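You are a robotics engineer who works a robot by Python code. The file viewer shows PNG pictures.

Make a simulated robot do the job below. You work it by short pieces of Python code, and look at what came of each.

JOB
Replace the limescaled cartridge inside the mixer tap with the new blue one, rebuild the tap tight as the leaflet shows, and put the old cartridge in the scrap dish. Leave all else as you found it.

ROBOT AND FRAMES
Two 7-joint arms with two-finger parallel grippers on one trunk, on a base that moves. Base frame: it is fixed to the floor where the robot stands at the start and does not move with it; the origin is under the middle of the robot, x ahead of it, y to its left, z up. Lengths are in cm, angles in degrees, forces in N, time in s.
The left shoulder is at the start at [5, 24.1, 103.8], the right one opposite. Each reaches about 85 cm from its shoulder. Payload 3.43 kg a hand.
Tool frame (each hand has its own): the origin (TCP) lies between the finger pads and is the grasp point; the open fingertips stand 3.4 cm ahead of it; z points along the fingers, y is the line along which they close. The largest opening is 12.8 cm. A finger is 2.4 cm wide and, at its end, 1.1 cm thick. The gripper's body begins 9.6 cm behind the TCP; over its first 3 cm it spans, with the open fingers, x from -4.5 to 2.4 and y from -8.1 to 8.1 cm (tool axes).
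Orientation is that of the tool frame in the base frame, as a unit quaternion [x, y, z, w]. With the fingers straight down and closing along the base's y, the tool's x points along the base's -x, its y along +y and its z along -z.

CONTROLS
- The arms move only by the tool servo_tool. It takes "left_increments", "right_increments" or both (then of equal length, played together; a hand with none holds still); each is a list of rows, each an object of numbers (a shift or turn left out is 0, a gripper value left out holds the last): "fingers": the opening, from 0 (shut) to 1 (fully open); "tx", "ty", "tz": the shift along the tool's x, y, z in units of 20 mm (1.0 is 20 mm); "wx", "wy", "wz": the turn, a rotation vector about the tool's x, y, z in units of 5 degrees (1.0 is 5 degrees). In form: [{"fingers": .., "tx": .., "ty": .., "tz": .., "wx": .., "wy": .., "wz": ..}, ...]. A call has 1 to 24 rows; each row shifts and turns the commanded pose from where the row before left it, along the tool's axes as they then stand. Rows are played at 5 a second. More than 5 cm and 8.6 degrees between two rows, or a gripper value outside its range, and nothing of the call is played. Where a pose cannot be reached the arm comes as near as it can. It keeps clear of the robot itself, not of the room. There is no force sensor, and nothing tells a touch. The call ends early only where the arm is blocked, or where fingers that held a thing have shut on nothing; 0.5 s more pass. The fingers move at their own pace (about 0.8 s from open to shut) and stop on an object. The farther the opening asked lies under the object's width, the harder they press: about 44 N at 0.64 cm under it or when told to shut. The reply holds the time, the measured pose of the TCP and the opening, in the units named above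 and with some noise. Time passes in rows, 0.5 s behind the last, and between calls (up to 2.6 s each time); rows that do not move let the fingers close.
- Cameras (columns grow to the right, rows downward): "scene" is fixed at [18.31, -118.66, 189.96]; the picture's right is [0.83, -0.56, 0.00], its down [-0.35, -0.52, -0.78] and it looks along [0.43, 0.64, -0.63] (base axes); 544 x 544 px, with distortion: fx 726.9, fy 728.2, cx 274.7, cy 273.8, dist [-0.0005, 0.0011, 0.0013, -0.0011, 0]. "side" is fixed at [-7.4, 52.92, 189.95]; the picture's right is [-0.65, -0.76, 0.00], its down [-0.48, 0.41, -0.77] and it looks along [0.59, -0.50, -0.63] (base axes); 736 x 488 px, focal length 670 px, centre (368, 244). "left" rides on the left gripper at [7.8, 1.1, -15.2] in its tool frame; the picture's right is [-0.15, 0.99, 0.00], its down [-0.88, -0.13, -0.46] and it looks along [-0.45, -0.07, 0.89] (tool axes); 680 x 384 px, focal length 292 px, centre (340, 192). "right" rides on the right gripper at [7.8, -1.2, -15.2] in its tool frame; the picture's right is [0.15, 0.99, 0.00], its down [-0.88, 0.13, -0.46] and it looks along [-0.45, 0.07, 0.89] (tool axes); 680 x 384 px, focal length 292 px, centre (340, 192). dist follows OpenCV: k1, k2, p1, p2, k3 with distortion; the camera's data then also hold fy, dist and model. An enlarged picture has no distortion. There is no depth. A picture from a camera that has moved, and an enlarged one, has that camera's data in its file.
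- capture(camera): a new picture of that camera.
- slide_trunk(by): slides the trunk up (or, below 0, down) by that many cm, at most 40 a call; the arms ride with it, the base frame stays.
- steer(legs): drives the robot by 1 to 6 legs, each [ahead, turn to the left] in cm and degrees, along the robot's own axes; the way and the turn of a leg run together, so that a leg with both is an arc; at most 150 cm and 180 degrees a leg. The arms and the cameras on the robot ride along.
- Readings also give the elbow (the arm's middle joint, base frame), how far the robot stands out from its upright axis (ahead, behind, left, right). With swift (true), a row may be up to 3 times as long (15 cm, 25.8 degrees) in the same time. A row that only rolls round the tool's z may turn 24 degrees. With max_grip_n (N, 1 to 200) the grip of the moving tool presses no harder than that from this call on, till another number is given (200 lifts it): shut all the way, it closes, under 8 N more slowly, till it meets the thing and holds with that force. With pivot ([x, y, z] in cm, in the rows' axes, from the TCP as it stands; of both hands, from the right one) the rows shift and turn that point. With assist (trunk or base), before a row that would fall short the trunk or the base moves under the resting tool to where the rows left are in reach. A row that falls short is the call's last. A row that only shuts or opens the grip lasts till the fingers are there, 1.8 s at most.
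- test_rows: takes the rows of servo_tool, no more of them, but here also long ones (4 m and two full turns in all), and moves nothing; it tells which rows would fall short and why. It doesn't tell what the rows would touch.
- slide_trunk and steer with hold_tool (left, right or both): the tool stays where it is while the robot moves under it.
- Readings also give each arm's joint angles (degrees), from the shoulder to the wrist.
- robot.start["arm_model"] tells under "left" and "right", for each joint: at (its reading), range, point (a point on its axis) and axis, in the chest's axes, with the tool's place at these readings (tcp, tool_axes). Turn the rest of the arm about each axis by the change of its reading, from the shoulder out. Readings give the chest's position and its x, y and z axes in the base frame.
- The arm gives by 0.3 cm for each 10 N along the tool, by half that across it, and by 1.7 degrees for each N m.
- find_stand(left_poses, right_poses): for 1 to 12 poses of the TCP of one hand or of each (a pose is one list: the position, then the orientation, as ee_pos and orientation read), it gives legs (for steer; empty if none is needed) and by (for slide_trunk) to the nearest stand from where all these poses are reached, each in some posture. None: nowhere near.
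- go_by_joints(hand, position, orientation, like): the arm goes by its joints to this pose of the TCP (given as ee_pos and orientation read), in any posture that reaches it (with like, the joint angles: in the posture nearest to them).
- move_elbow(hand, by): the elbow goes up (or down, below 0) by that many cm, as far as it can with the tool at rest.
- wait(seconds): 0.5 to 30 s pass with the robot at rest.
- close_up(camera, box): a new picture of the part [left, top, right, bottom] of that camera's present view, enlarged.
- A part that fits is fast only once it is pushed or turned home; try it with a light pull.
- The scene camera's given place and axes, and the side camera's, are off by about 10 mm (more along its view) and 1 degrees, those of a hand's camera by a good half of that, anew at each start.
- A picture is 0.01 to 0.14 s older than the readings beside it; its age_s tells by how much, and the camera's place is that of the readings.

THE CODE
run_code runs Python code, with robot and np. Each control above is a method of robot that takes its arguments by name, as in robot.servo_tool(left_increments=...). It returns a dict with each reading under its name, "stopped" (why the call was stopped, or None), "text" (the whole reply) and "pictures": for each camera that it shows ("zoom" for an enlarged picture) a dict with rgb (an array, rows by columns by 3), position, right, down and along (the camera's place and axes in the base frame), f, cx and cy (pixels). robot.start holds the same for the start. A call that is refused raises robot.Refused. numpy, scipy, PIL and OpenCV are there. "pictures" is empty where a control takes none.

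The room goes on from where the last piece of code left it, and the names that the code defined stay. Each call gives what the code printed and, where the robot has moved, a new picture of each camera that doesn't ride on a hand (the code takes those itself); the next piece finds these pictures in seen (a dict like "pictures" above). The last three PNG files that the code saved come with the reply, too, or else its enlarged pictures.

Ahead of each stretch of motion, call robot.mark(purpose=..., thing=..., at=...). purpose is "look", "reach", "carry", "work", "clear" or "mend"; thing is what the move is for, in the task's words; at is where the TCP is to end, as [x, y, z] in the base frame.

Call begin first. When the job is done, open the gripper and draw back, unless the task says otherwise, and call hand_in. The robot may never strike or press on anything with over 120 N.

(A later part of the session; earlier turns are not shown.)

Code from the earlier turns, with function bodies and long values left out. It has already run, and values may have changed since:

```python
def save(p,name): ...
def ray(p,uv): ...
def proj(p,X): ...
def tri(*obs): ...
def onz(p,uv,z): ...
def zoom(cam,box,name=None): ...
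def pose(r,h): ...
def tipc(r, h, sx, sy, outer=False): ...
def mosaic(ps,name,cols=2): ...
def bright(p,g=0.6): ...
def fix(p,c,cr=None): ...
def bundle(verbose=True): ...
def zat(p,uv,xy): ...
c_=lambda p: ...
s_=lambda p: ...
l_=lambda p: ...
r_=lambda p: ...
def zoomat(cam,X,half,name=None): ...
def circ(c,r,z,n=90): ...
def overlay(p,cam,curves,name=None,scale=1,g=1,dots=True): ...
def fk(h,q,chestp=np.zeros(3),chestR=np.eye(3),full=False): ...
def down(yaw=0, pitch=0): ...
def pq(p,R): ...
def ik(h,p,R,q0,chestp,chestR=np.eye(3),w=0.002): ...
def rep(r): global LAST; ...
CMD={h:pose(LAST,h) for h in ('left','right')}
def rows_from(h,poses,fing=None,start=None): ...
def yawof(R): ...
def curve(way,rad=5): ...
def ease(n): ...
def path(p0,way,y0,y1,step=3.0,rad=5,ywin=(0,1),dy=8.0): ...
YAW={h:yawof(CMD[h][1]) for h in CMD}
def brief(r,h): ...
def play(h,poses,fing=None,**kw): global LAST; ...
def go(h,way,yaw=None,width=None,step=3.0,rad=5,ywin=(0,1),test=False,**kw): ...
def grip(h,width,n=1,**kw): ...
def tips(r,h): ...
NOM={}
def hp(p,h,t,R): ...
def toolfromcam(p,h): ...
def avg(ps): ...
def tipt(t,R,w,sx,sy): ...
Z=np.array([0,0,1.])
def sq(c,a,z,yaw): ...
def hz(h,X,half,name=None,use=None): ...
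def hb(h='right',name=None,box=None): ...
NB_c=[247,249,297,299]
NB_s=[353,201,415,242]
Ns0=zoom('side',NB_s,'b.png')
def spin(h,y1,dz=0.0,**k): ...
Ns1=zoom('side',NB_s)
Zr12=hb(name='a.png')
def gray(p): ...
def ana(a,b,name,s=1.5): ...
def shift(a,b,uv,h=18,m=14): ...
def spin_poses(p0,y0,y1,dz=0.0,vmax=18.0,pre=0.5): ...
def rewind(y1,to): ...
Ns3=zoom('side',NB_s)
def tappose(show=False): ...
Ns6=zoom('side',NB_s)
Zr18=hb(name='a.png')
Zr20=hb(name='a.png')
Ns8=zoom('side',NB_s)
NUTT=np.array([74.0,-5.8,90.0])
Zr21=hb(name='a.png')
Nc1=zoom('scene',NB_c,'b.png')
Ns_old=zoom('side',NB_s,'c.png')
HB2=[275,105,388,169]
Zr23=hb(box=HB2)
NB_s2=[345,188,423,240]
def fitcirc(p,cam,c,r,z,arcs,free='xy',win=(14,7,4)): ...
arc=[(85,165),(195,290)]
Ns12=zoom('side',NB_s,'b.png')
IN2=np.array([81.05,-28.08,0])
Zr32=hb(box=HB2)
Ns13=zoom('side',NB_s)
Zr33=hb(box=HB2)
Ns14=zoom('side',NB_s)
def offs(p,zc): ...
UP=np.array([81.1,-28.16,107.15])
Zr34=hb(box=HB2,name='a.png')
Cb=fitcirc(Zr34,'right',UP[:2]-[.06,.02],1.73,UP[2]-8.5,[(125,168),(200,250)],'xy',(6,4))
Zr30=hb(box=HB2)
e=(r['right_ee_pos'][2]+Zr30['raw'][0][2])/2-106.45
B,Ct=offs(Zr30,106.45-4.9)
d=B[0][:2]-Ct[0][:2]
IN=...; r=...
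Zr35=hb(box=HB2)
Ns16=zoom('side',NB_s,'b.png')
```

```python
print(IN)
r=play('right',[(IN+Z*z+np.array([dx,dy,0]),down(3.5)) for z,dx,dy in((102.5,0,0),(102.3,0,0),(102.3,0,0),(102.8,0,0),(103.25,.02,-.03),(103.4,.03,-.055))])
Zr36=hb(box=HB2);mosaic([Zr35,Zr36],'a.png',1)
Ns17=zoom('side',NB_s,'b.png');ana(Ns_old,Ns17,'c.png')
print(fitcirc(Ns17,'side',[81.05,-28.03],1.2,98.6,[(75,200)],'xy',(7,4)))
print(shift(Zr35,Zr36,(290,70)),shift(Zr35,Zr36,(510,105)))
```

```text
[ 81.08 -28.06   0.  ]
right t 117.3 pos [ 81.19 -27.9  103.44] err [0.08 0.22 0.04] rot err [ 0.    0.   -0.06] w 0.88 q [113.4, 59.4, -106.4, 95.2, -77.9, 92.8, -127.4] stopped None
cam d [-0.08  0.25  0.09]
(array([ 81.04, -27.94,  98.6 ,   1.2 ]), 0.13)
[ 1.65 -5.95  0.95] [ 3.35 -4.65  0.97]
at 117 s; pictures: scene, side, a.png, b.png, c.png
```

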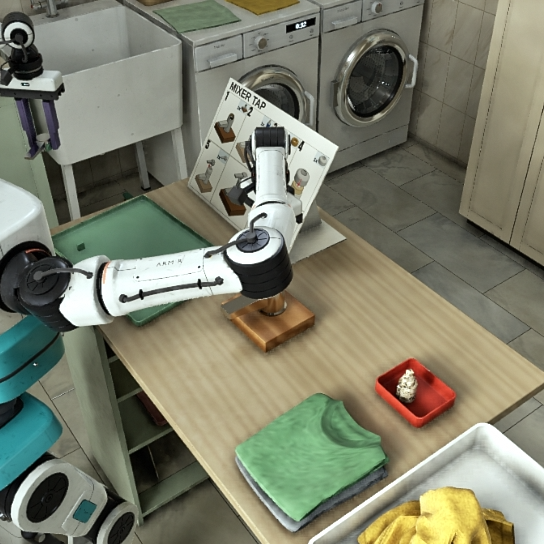

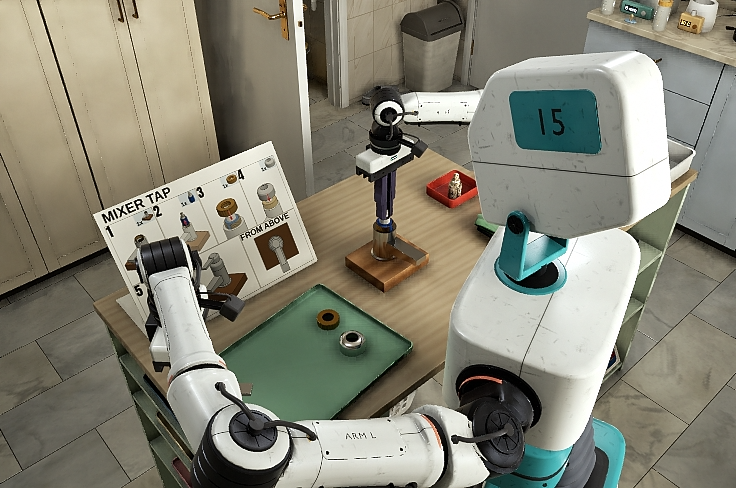

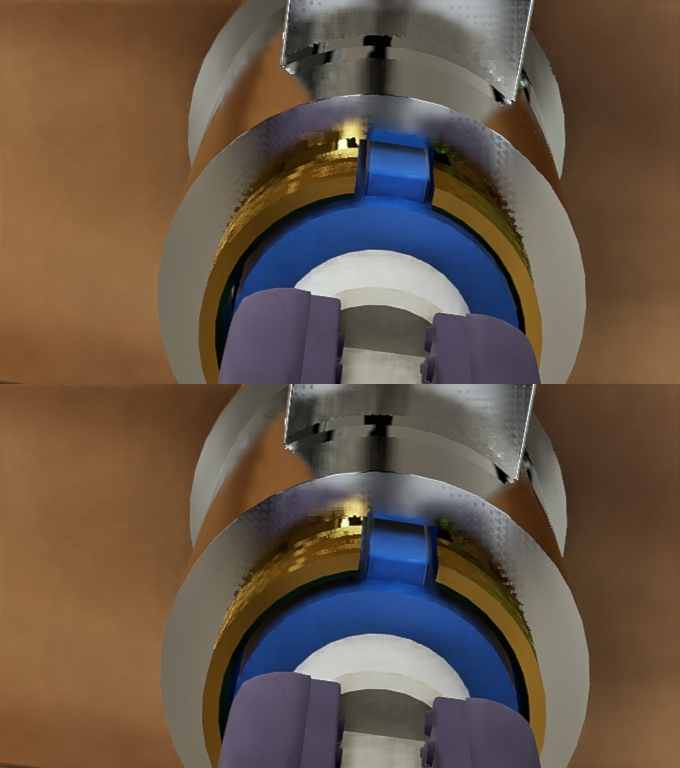

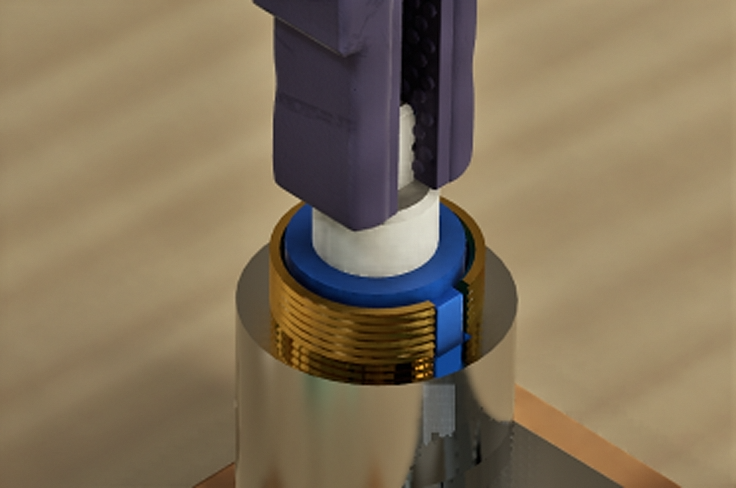

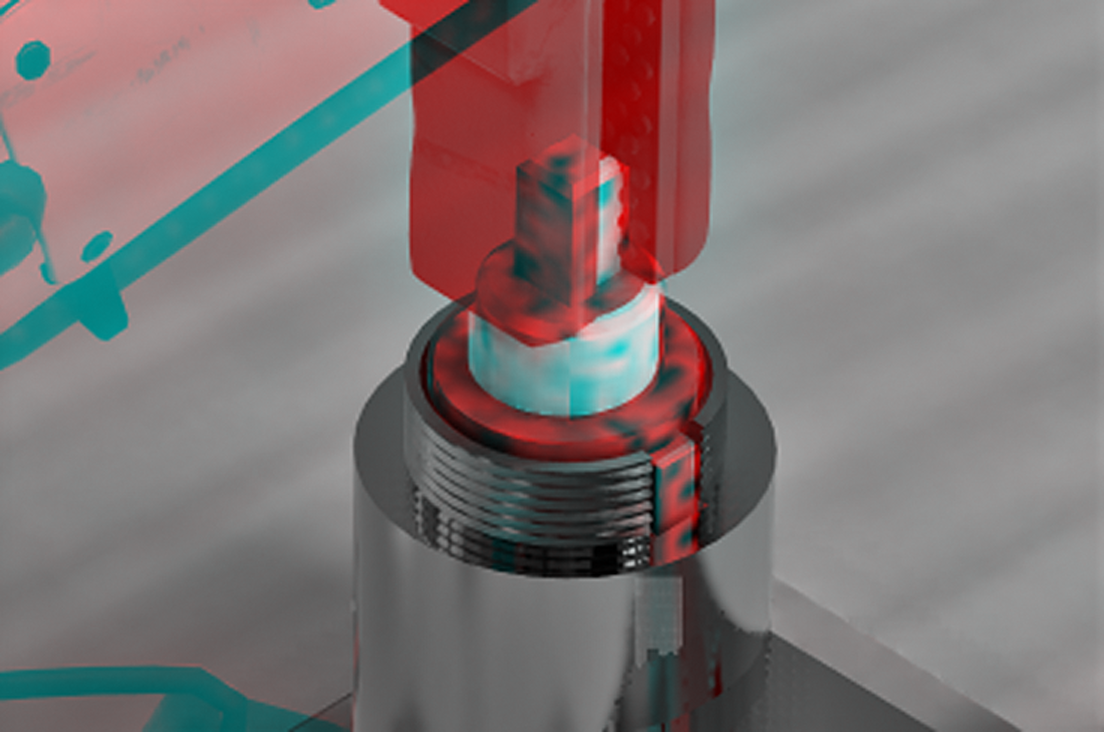

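```python
robot.mark(purpose='clear',thing='new blue cartridge',at=[81.1,-28.1,108])
grip('right',3.4)
Zr37=hb(box=HB2,name='c.png')
robot.mark(purpose='reach',thing='brass nut',at=NUTT.tolist())
p0=CMD['right'][0]
ps=path(p0,[[p0[0],p0[1],110],[NUTT[0],NUTT[1],102],NUTT+Z*0.05],3.5,42,step=3.0,rad=3.8,ywin=(.15,.8))
f=[None]*len(ps);f[1]=6.2/12.8
r=play('right',ps,f);YAW['right']=42
Zr38=hb();ana(Zr21,Zr38,'a.png')
for p in(Zr21,Zr38): print(fitcirc(p,'right',NUTT,1.25,88.05,[(0,360)],'xyr',(10,5,3)))
Nc2=zoom('scene',NB_c,'b.png');Ns18=zoom('side',NB_s)
```

```text
right t 118.0 pos [ 81.19 -27.92 103.44] err [0.08 0.2  0.04] rot err [ 0.    0.   -0.06] w 3.37 q [113.4, 59.4, -106.4, 95.2, -78.0, 92.8, -127.4] stopped None
cam d [-0.07  0.24  0.09]
right t 121.6 pos [74.14 -5.81 89.9 ] err [ 0.14 -0.01 -0.15] rot err [ 0.    0.   -0.16] w 6.18 q [96.0, 26.1, -107.7, 90.3, -84.6, 75.0, -137.4] stopped None
cam d [ 0.04  0.11 -0.01]
(array([74.03, -5.76, 88.05,  1.25]), 0.53)
(array([73.97, -5.93, 88.05,  1.24]), 0.51)
at 122 s; pictures: scene, side, c.png, a.png, b.png
```

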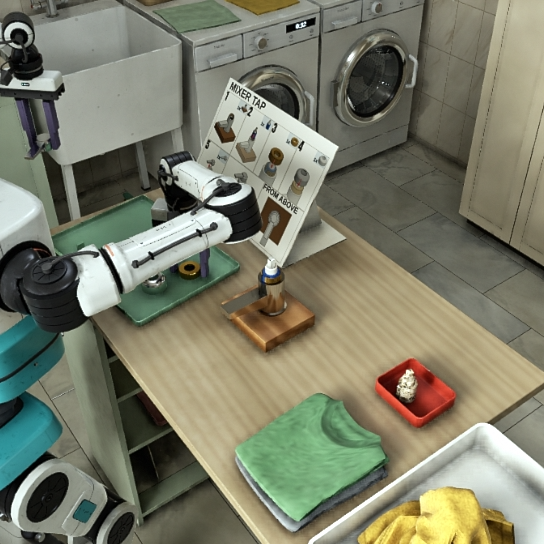

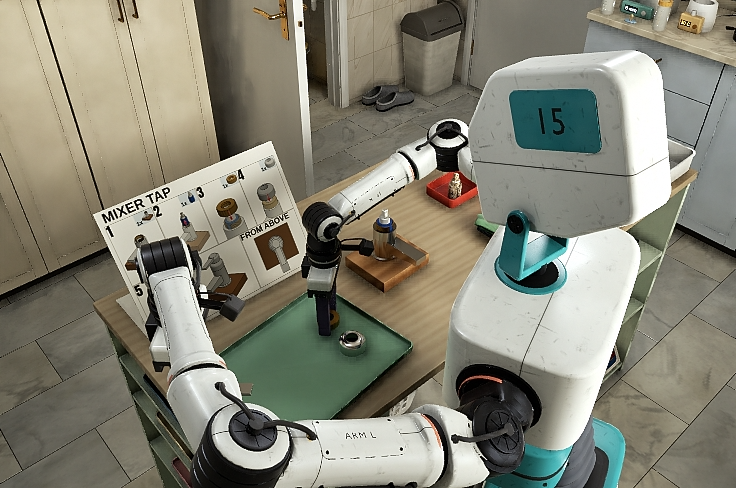

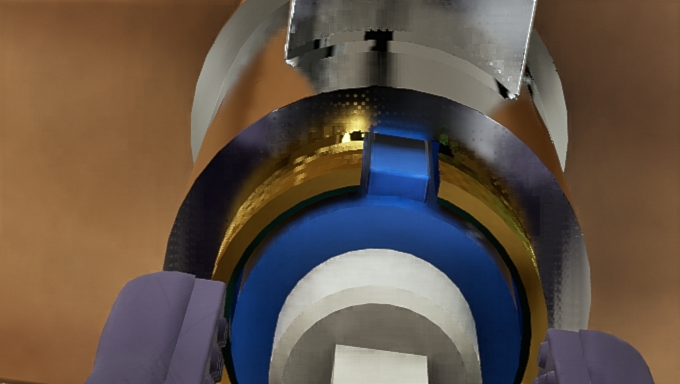

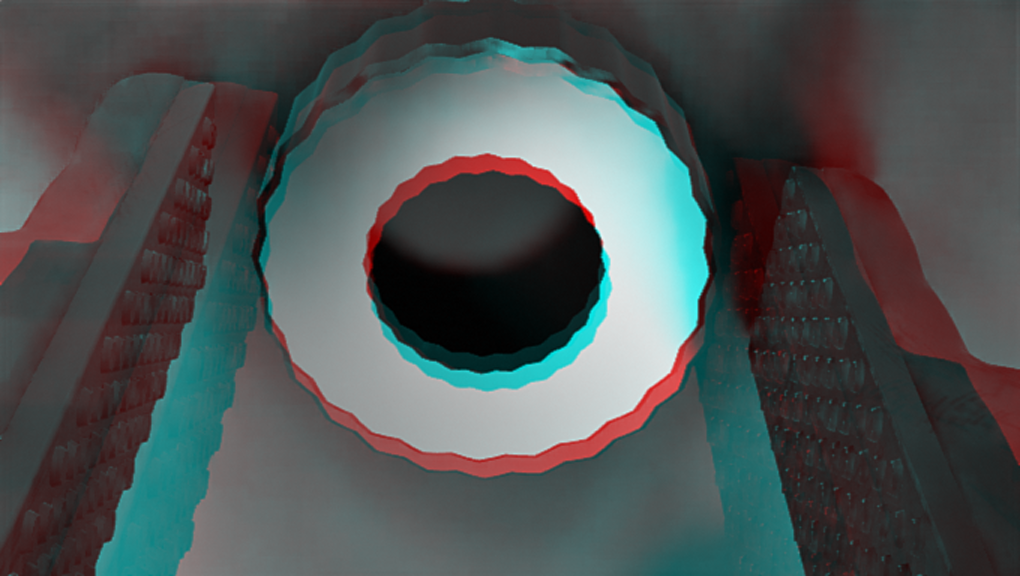

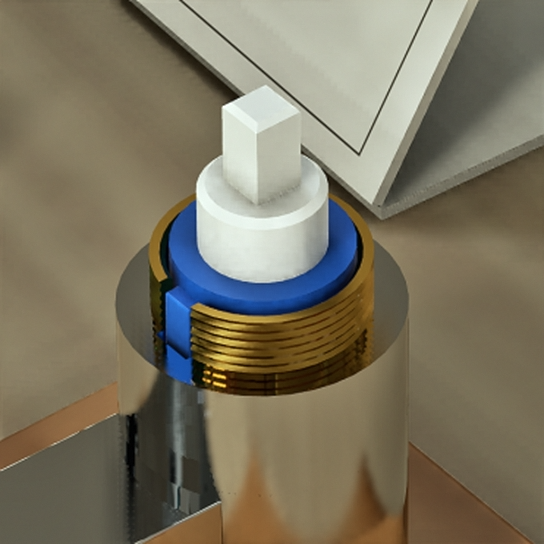

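```python
mosaic([Nc1,Nc2],'c.png')
p1=NUTT+np.array([-.02,-.12,0])
r=play('right',[(p1,down(42))]*2,[None,0.0])
Zr39=hb();print(fitcirc(Zr39,'right',p1,1.25,88.05,[(0,360)],'xyr',(10,5,3)),p1)
PN=np.array([81.0,-28.1,103.9])
robot.mark(purpose='carry',thing='brass nut',at=[81,-28.1,101.3])
r=go('right',[[p1[0],p1[1],105],[PN[0],PN[1],111],PN],42,step=2.8,rad=4.2)
Zr40=hb(name='a.png');Zr41=hb(box=HB2,name='b.png')
```

```text
right t 122.8 pos [73.97 -5.8  89.91] err [-0.01  0.12 -0.09] rot err [ 0.04 -0.11 -0.16] w 4.81 q [95.9, 26.2, -107.7, 90.5, -84.7, 74.9, -137.4] stopped None
cam d [-0.08  0.15  0.01]
(array([73.95, -5.95, 88.05,  1.24]), 0.51) [73.98 -5.92 90.  ]
right t 126.9 pos [ 81.03 -28.18 103.82] err [ 0.03 -0.08 -0.08] rot err [ 0.04 -0.11 -0.16] w 4.81 q [111.1, 60.0, -102.7, 95.4, -79.2, 94.6, -165.4] stopped None
cam d [ 0.01  0.09 -0.08]
cam d [ 0.01  0.09 -0.08]
at 127 s; pictures: scene, side, c.png, a.png, b.png
```

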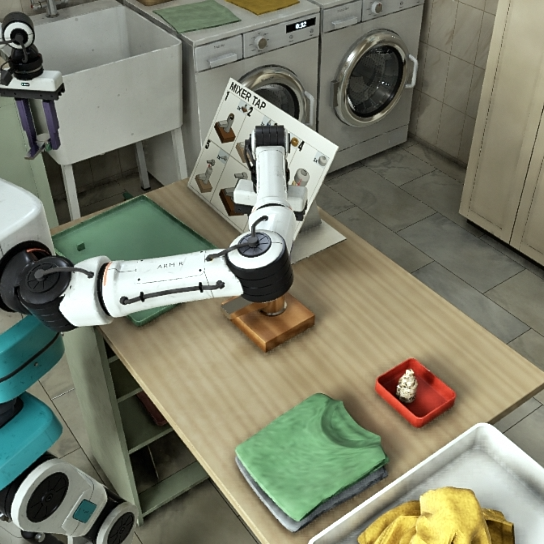

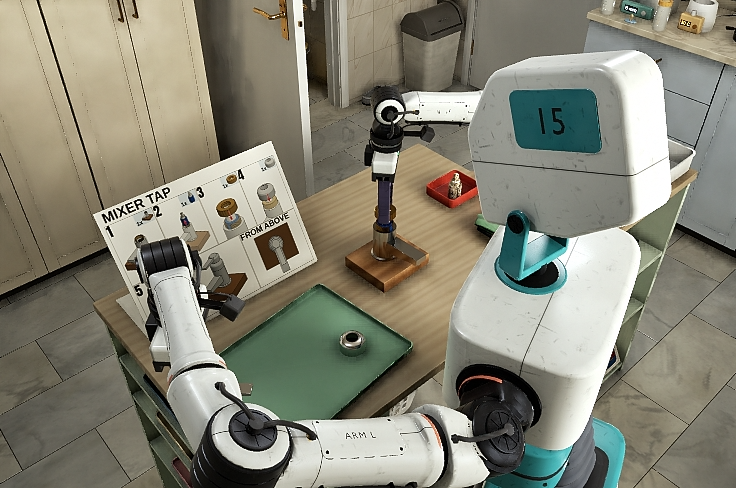

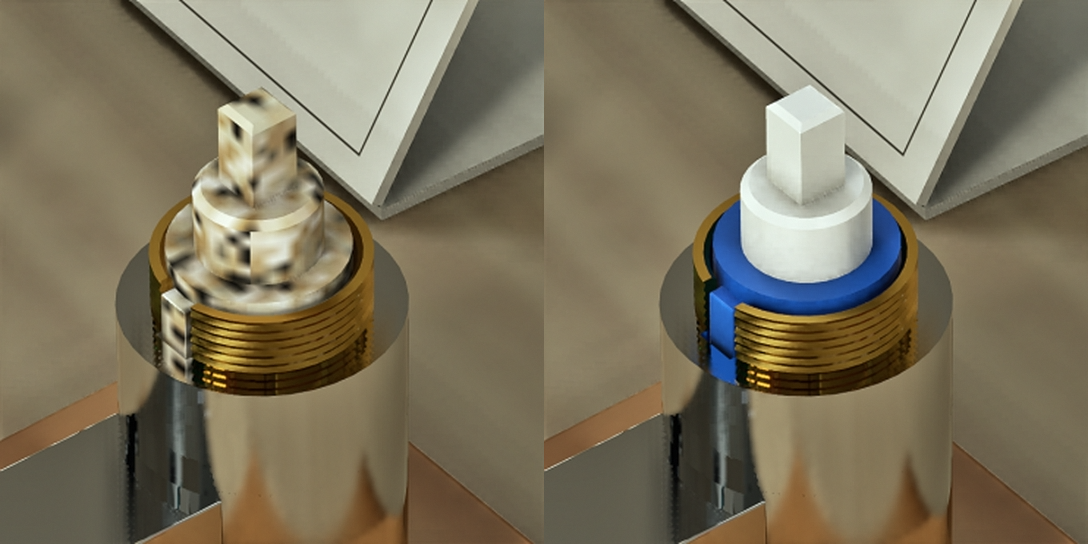

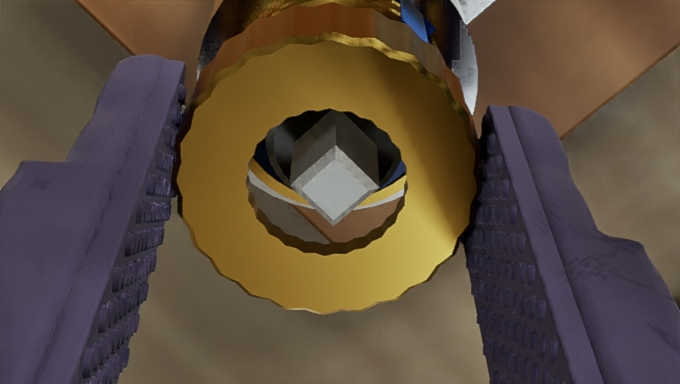

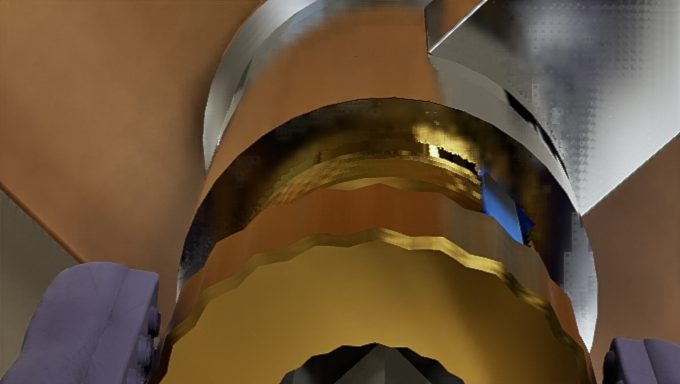

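```python
H=fitcirc(Zr40,'right',PN,1.25,PN[2]-2.0,[(0,360)],'xyr',(10,5,3));print('hole',H)
H2=fitcirc(Zr40,'right',PN,2.4,PN[2]-2.05,[(-25,110)],'xy',(8,5,3));print('outer',H2)
B=fitcirc(Zr41,'right',PN,2.69,97.17,[(145,305)],'xyr');print('ring',B)
c=[onz(r_(Zr40),uv,101.67) for uv in((290,186),(333,143),(380,183),(333,226))];print(c,np.mean(c,0))
# reference: the nut while it was on the thread
for p,zn in((Zr18,99.31),(Zr12,99.04)):
    c0=p['position']-down(42).apply(NOM['right']['position']);dz=c0[2]-p['raw'][0][2]
    print('ref',c0,dz,fitcirc(p,'right',c0,2.4,zn+dz-.05,[(-25,110)],'xy',(8,5,3)))
```

```text
hole (array([ 80.99, -28.11, 101.9 ,   1.25]), 0.52)
outer (array([ 80.96, -28.15, 101.85,   2.4 ]), 1.26)
ring (array([ 80.95, -27.93,  97.17,   2.69]), 0.25)
[array([ 81.53, -28.38, 101.67]), array([ 80.53, -28.51, 101.67]), array([ 80.4 , -27.51, 101.67]), array([ 81.46, -27.4 , 101.67])] [ 80.98 -27.95 101.67]
ref [ 80.95 -28.02 101.58] 0.5338525257007376 (array([ 80.83, -28.11,  99.79,   2.4 ]), 1.24)
ref [ 80.95 -28.06 101.23] 0.3067787510866111 (array([ 80.87, -28.11,  99.3 ,   2.4 ]), 1.21)
at 127 s; pictures: none, as the robot has not moved
```

```python
N2=np.array([80.99,-27.94,0])
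r=play('right',[(N2+Z*z,down(42)) for z in(103.65,103.15,102.6,102.15,101.8,101.55)])
Zr42=hb();e=(r['right_ee_pos'][2]+Zr42['raw'][0][2])/2-101.55;print(e)
mosaic([Zr20,Zr42],'a.png',1)
Ns19=zoom('side',NB_s,'b.png');ana(Ns8,Ns19,'c.png');print(shift(Ns8,Ns19,(480,165),m=30))
```

```text
right t 128.2 pos [ 81.04 -27.9  101.79] err [0.05 0.04 0.24] rot err [-0.28 -0.23 -0.27] w 4.81 q [108.9, 60.0, -103.2, 96.4, -80.6, 92.3, -164.6] stopped None
cam d [0.07 0.1  0.44]
0.34249602139765045
[-2.65 -2.35  1.  ]
at 128 s; pictures: scene, side, a.png, b.png, c.png
```

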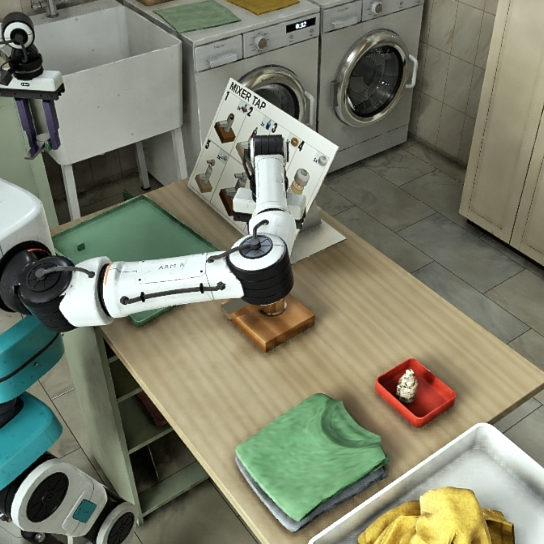

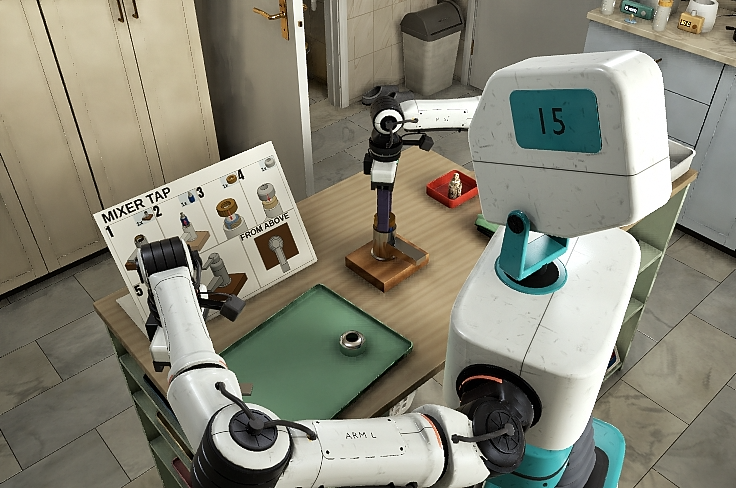

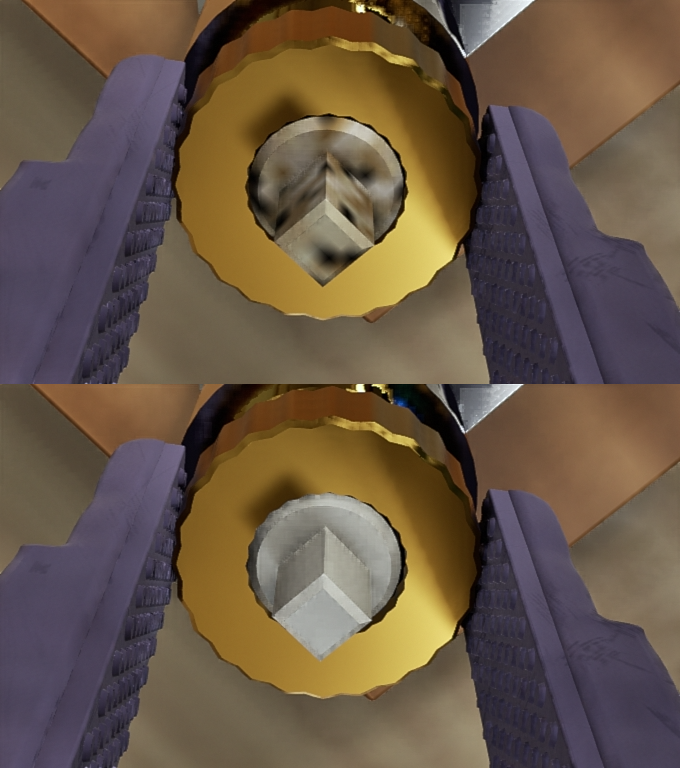

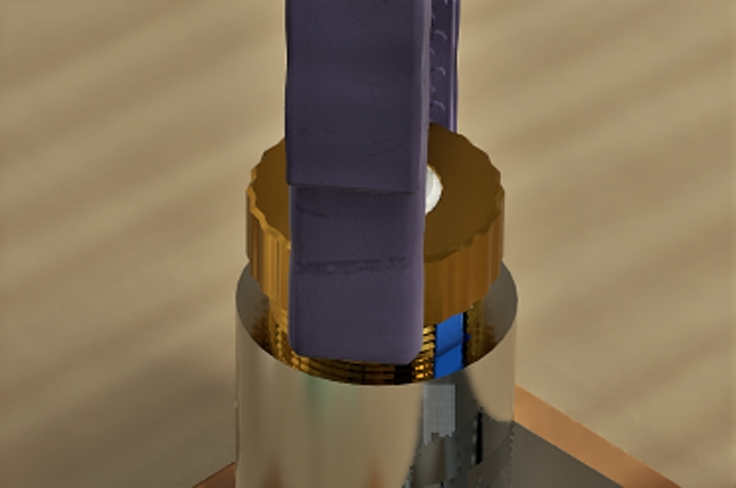

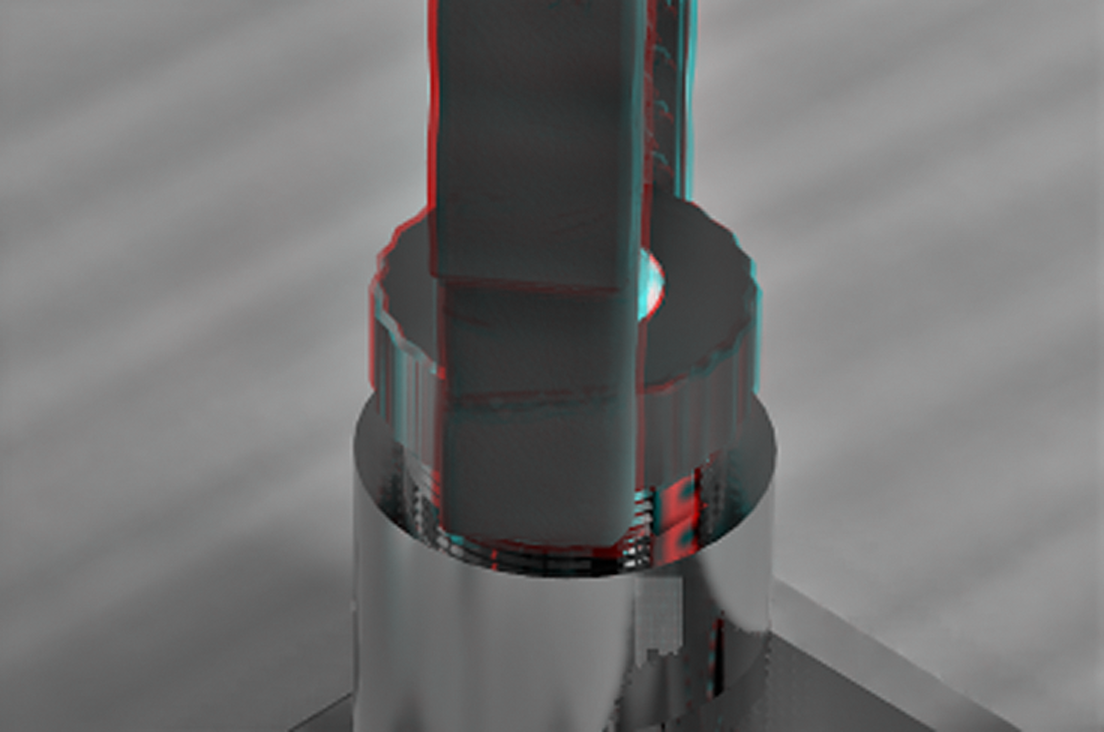

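```python
robot.mark(purpose='work',thing='brass nut',at=[81,-28,100.9])
N3=np.array([80.975,-28.0,0])
r=play('right',[(N3+Z*z,down(42-a)) for z,a in((101.62,3),(101.65,9),(101.62,17),(101.55,25),(101.48,33),(101.42,39))]);YAW['right']=3
Zr43=hb(name='a.png');Ns20=zoom('side',NB_s,'b.png')
```

```text
right t 129.7 pos [ 81.04 -28.   101.37] err [ 0.07  0.   -0.05] rot err [ 0.   -0.11 -0.25] w 4.81 q [110.3, 60.0, -105.8, 96.6, -80.0, 90.8, -125.8] stopped None
cam d [-0.13  0.05 -0.02]
at 130 s; pictures: scene, side, a.png, b.png
```

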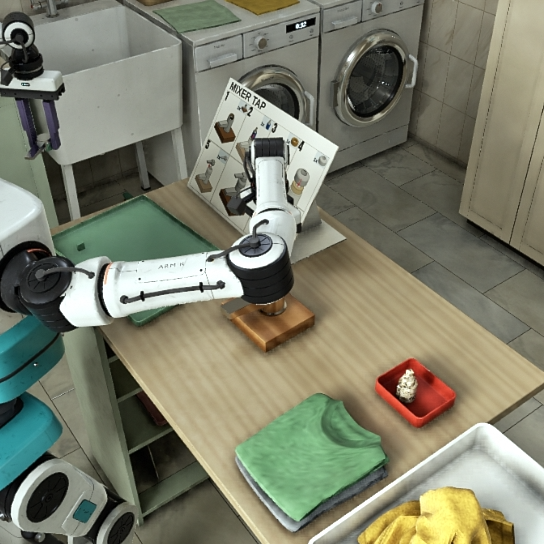

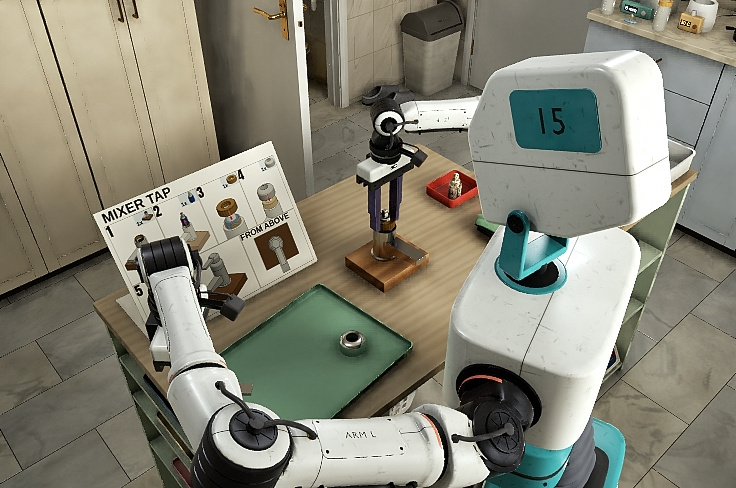

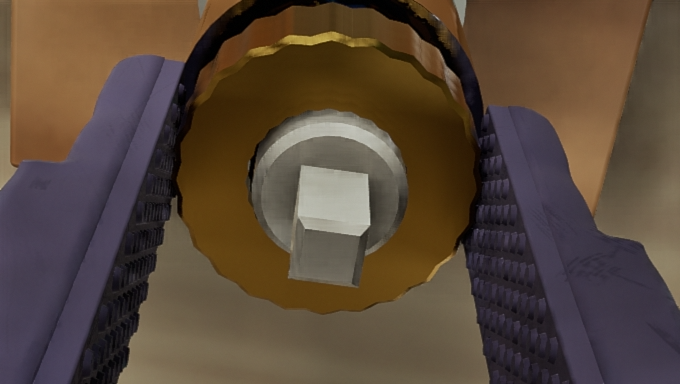

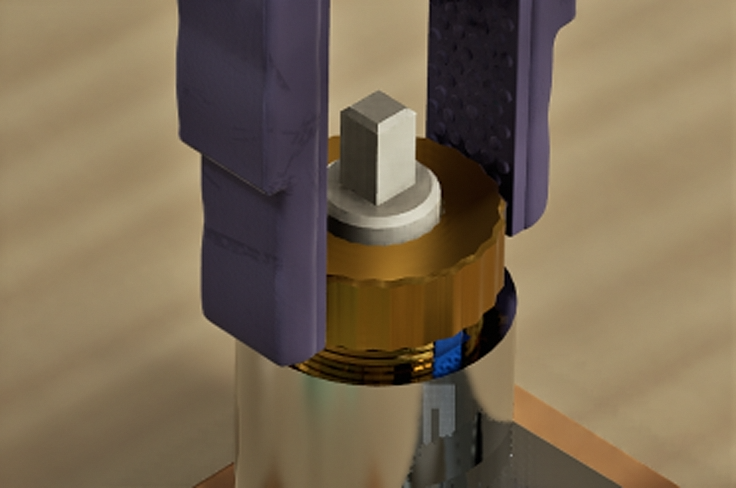

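```python
def nutz(p):
    # height of the nut's top from its outline against the table and its lower edge
    return [fitcirc(p,'side',[81.05,-28.03],2.42,z,a,'z',(w,4))for z,a,w in NZ]
r=spin('right',-288,dz=-0.4,pre=0.85)
Zr44=hb(name='a.png');Ns21=zoom('side',NB_s,'b.png');ana(Ns6,Ns21,'c.png');v,now=tappose()
print('vs tight',shift(Ns0,Ns21,(270,325),m=25),shift(Ns0,Ns21,(320,292),m=25),'vs 2 strokes',shift(Ns6,Ns21,(320,282),m=25))
```

```text
right t 134.1 pos [ 81.02 -27.94 101.24] err [0.05 0.06 0.22] rot err [ 0.13 -0.19 -0.55] w 4.81 q [121.4, 57.6, -121.3, 96.6, -74.3, 84.2, 163.8] stopped None
cam d [-0.08  0.12  0.25]
tap shift [-0.    0.05  0.  ] turn [ 0.03 -0.    0.3 ] n 13 rms 0.4
vs tight [ -8.65 -19.45   0.85] [10.45 -8.65  0.9 ] vs 2 strokes [-8.55 -4.25  0.96]
at 134 s; pictures: scene, side, a.png, b.png, c.png
```

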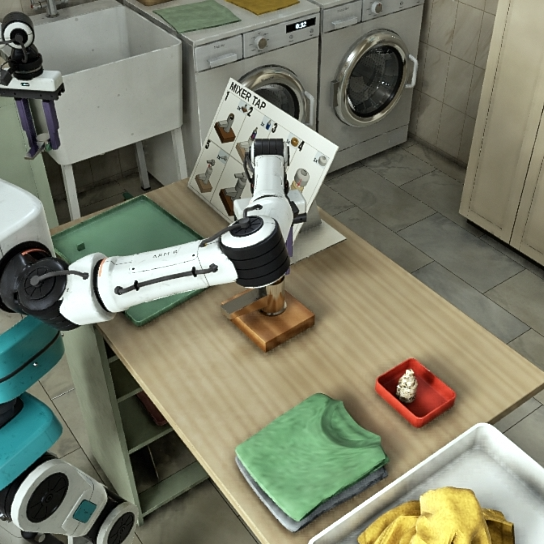

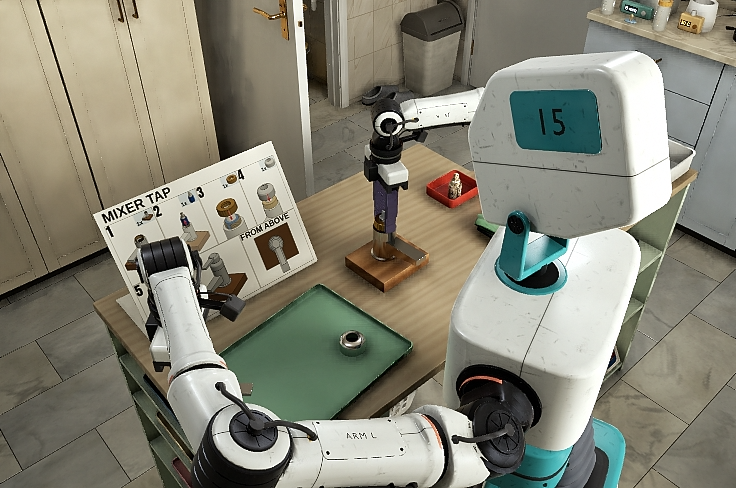

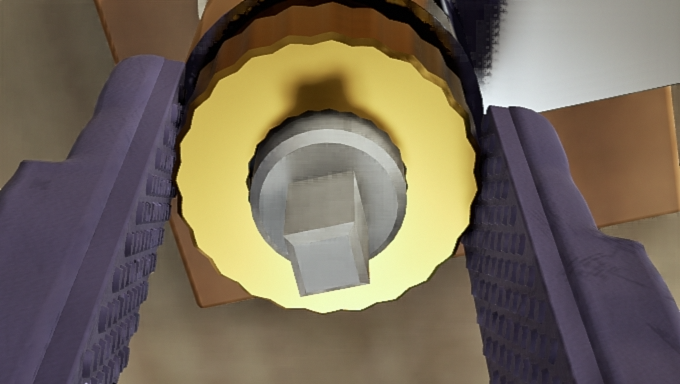

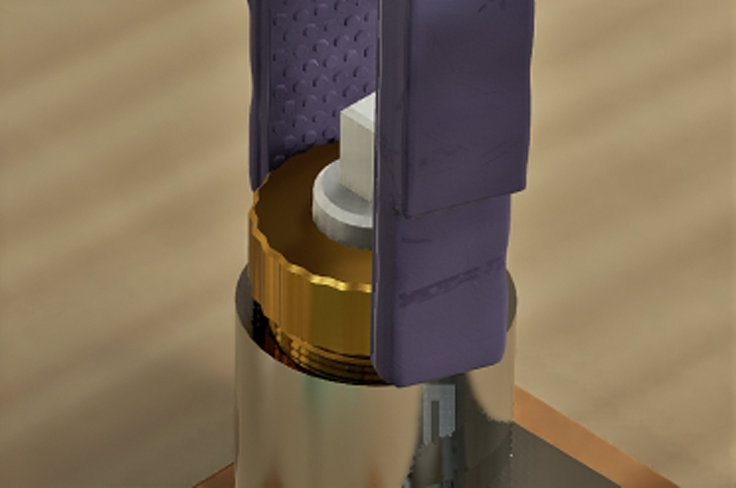

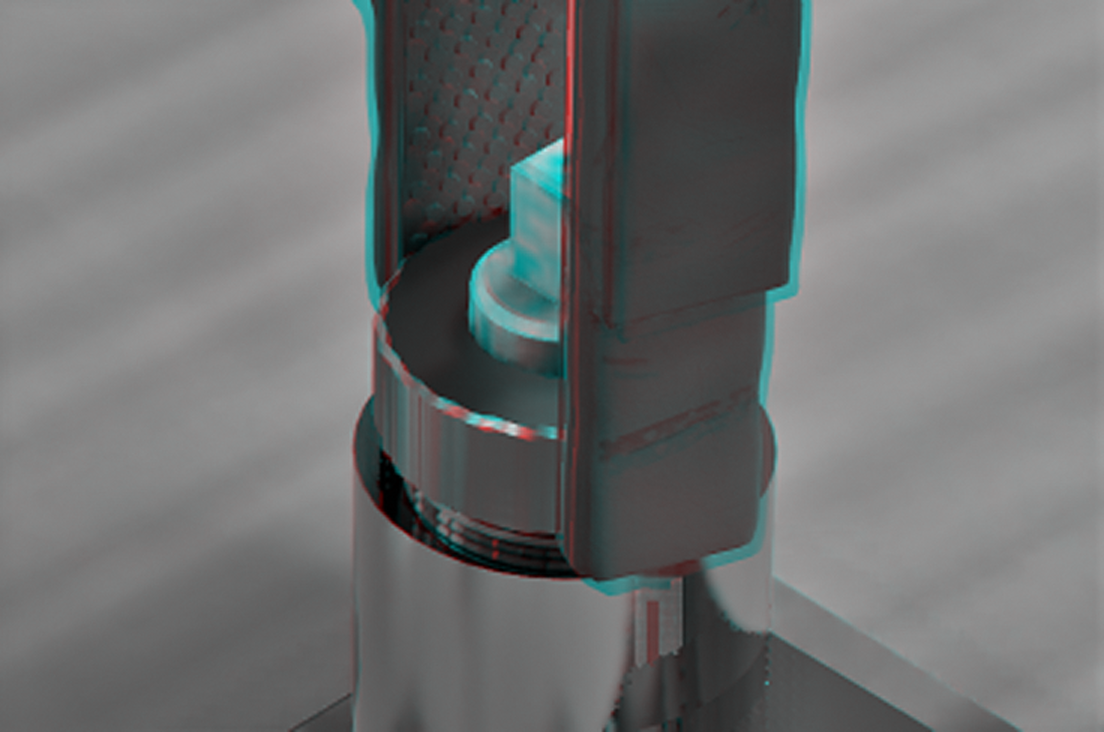

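```python
def nz(p,z0): return fitcirc(p,'side',[81.06,-28.02],2.4,z0,[(85,125)],'z',(6,3))[0][2]
print('ref',nz(Ns0,97.35),nz(Ns3,97.5),nz(Ns6,97.62),'now',nz(Ns21,97.67))
r=rewind(42,[80.97,-28.01,101.15])
Zr45=hb();print(fitcirc(Zr45,'right',CMD['right'][0],1.25,CMD['right'][0][2]-1.95,[(130,310)],'xy',(8,5,3)))
assert not r['stopped']
r=spin('right',-288,dz=-0.25,pre=0.6)
Ns22=zoom('side',NB_s);print('nut z',nz(Ns22,97.53));v,now=tappose()
assert not r['stopped'] and abs(v[5])<2
r=rewind(42,[80.97,-28.01,101.02])
Zr46=hb();print(fitcirc(Zr46,'right',CMD['right'][0],1.25,CMD['right'][0][2]-1.95,[(130,310)],'xy',(8,5,3)))
mosaic([Zr45,Zr46],'a.png',1);save(Ns22,'b.png');ana(Ns3,Ns22,'c.png')
```

```text
ref 97.32016217463706 97.38984899892759 97.53436010417082 now 97.53887077199947
right t 139.9 pos [ 81.02 -27.94 101.1 ] err [ 0.05  0.07 -0.05] rot err [-0.15  0.07 -0.42] w 4.81 q [108.4, 60.2, -103.9, 96.4, -80.7, 91.2, -164.8] stopped None
cam d [ 0.03  0.26 -0.01]
(array([ 81.02, -27.94,  99.2 ,   1.25]), 0.92)
right t 144.8 pos [ 81.1  -27.85 100.95] err [0.13 0.16 0.05] rot err [ 0.07 -0.09 -0.39] w 4.81 q [119.4, 58.1, -119.1, 96.6, -75.4, 84.8, 164.0] stopped None
nut z 97.41095171789692
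tap shift [-0.    0.06 -0.  ] turn [ 0.   -0.02  0.36] n 13 rms 0.39
right t 150.5 pos [ 81.09 -27.88 100.96] err [ 0.12  0.13 -0.06] rot err [-0.17 -0.19 -0.27] w 4.81 q [108.5, 60.3, -104.1, 96.8, -81.0, 91.0, -164.7] stopped None
cam d [-0.06  0.14  0.07]
(array([ 81.05, -27.91,  99.07,   1.25]), 1.05)
at 151 s; pictures: scene, side, a.png, b.png, c.png
```

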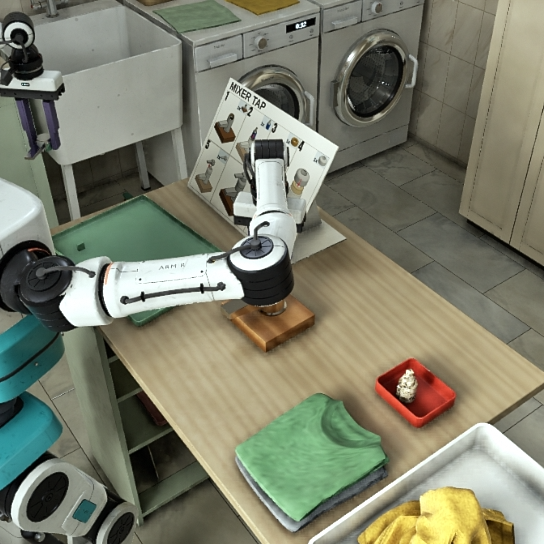

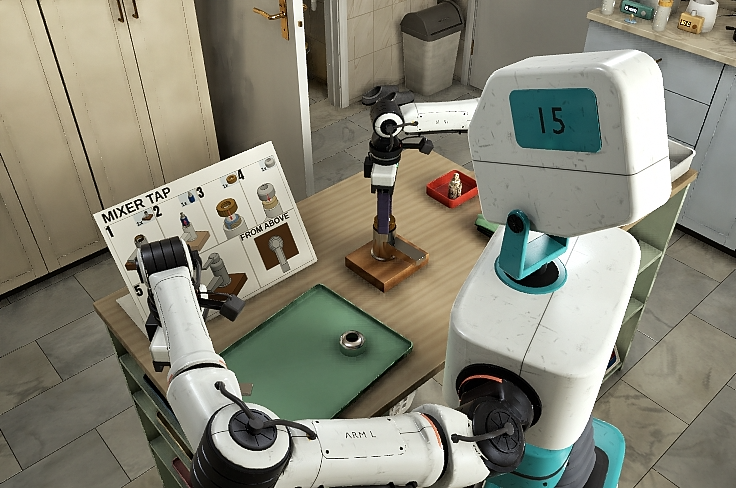

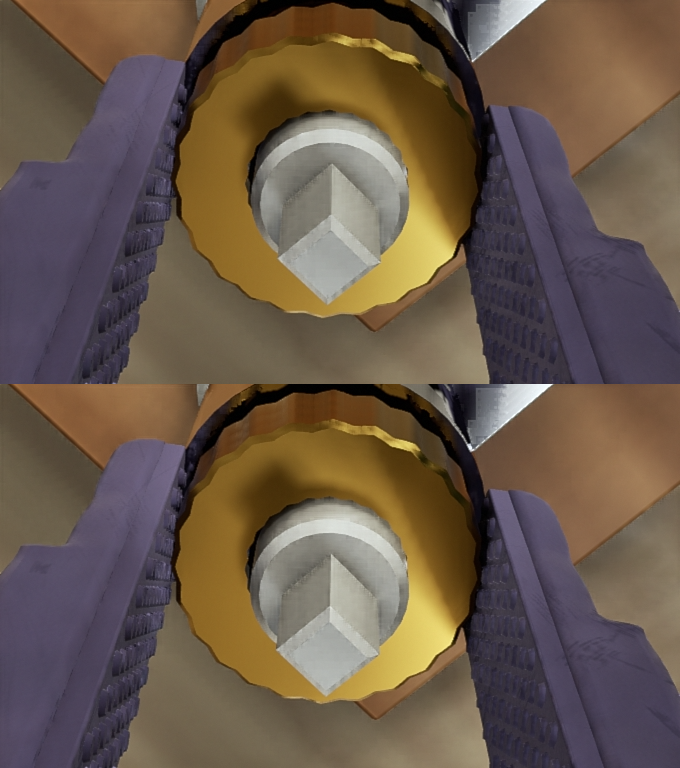

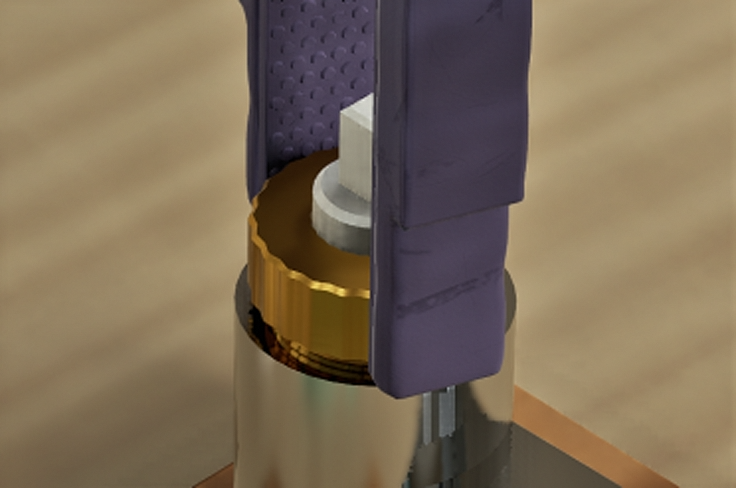

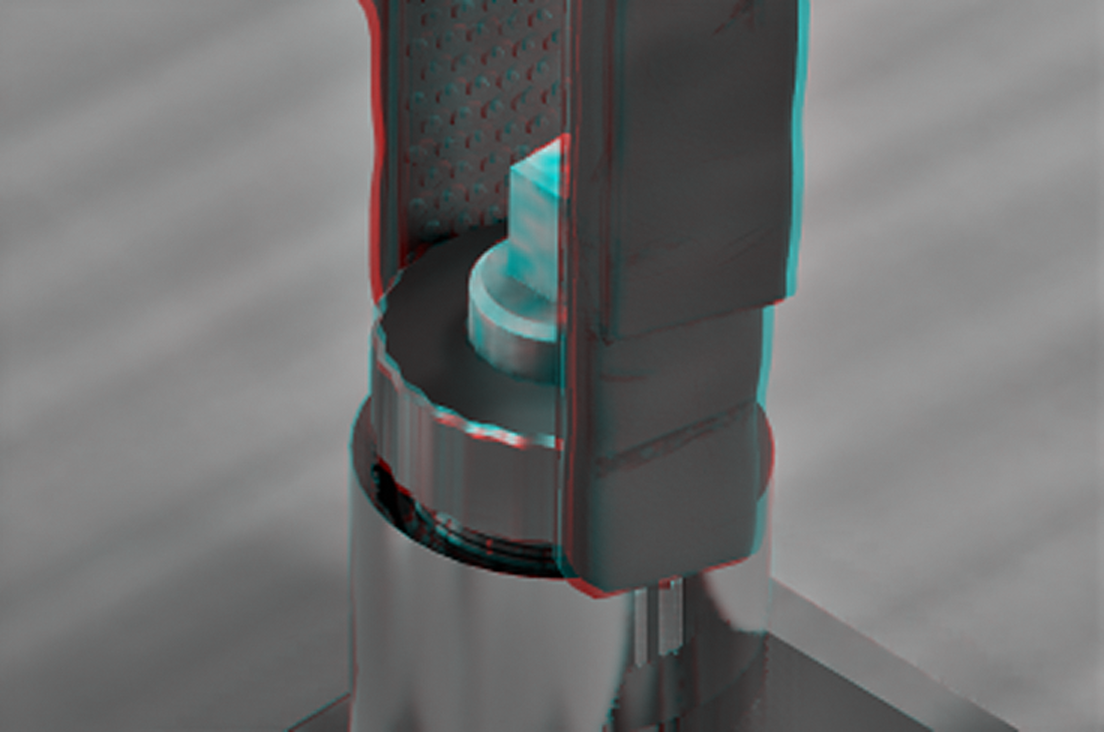

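```python
r=spin('right',-288,dz=np.array([0.03,0.03,-0.32]),pre=0.6)
Zr47=hb();mosaic([Zr46,Zr47],'a.png',1)
Ns23=zoom('side',NB_s,'b.png');print('nut z',nz(Ns23,97.33));v,now=tappose();ana(Ns0,Ns23,'c.png')
def gap(p,z0):
    b=fitcirc(p,'side',[81.06,-28.02],2.7,97.12,[(60,125)],'xy',(5,3))[0]
    return b[:2],fitcirc(p,'side',b,2.38,z0,[(80,125)],'z',(5,3))[0][2]
for n,p,z0 in(('tight',Ns0,97.3),('40',Ns1,97.32),('326',Ns3,97.44),('656',Ns6,97.57),('s1',Ns21,97.6),('s2',Ns22,97.47),('s3',Ns23,97.33)): print(n,gap(p,z0))
```

```text
right t 155.2 pos [ 80.99 -27.88 100.81] err [-0.01  0.1   0.11] rot err [-0.03 -0.16  0.02] w 4.81 q [119.4, 58.1, -119.3, 96.9, -75.6, 84.5, 163.8] stopped None
cam d [-0.09  0.02  0.3 ]
nut z 97.28751904536526
tap shift [ 0.    0.07 -0.01] turn [0.03 0.05 0.43] n 13 rms 0.37
tight (array([ 81.05, -28.07]), np.float64(97.25858553849993))
40 (array([ 81.05, -28.07]), np.float64(97.26837406159186))
326 (array([ 81.11, -27.98]), np.float64(97.38727367553454))
656 (array([ 81.05, -28.04]), np.float64(97.51745583362236))
s1 (array([ 81.05, -28.01]), np.float64(97.53745475074646))
s2 (array([ 81.06, -28.  ]), np.float64(97.4132797837522))
s3 (array([ 81.07, -27.99]), np.float64(97.29967559488348))
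at 155 s; pictures: scene, side, a.png, b.png, c.png
```

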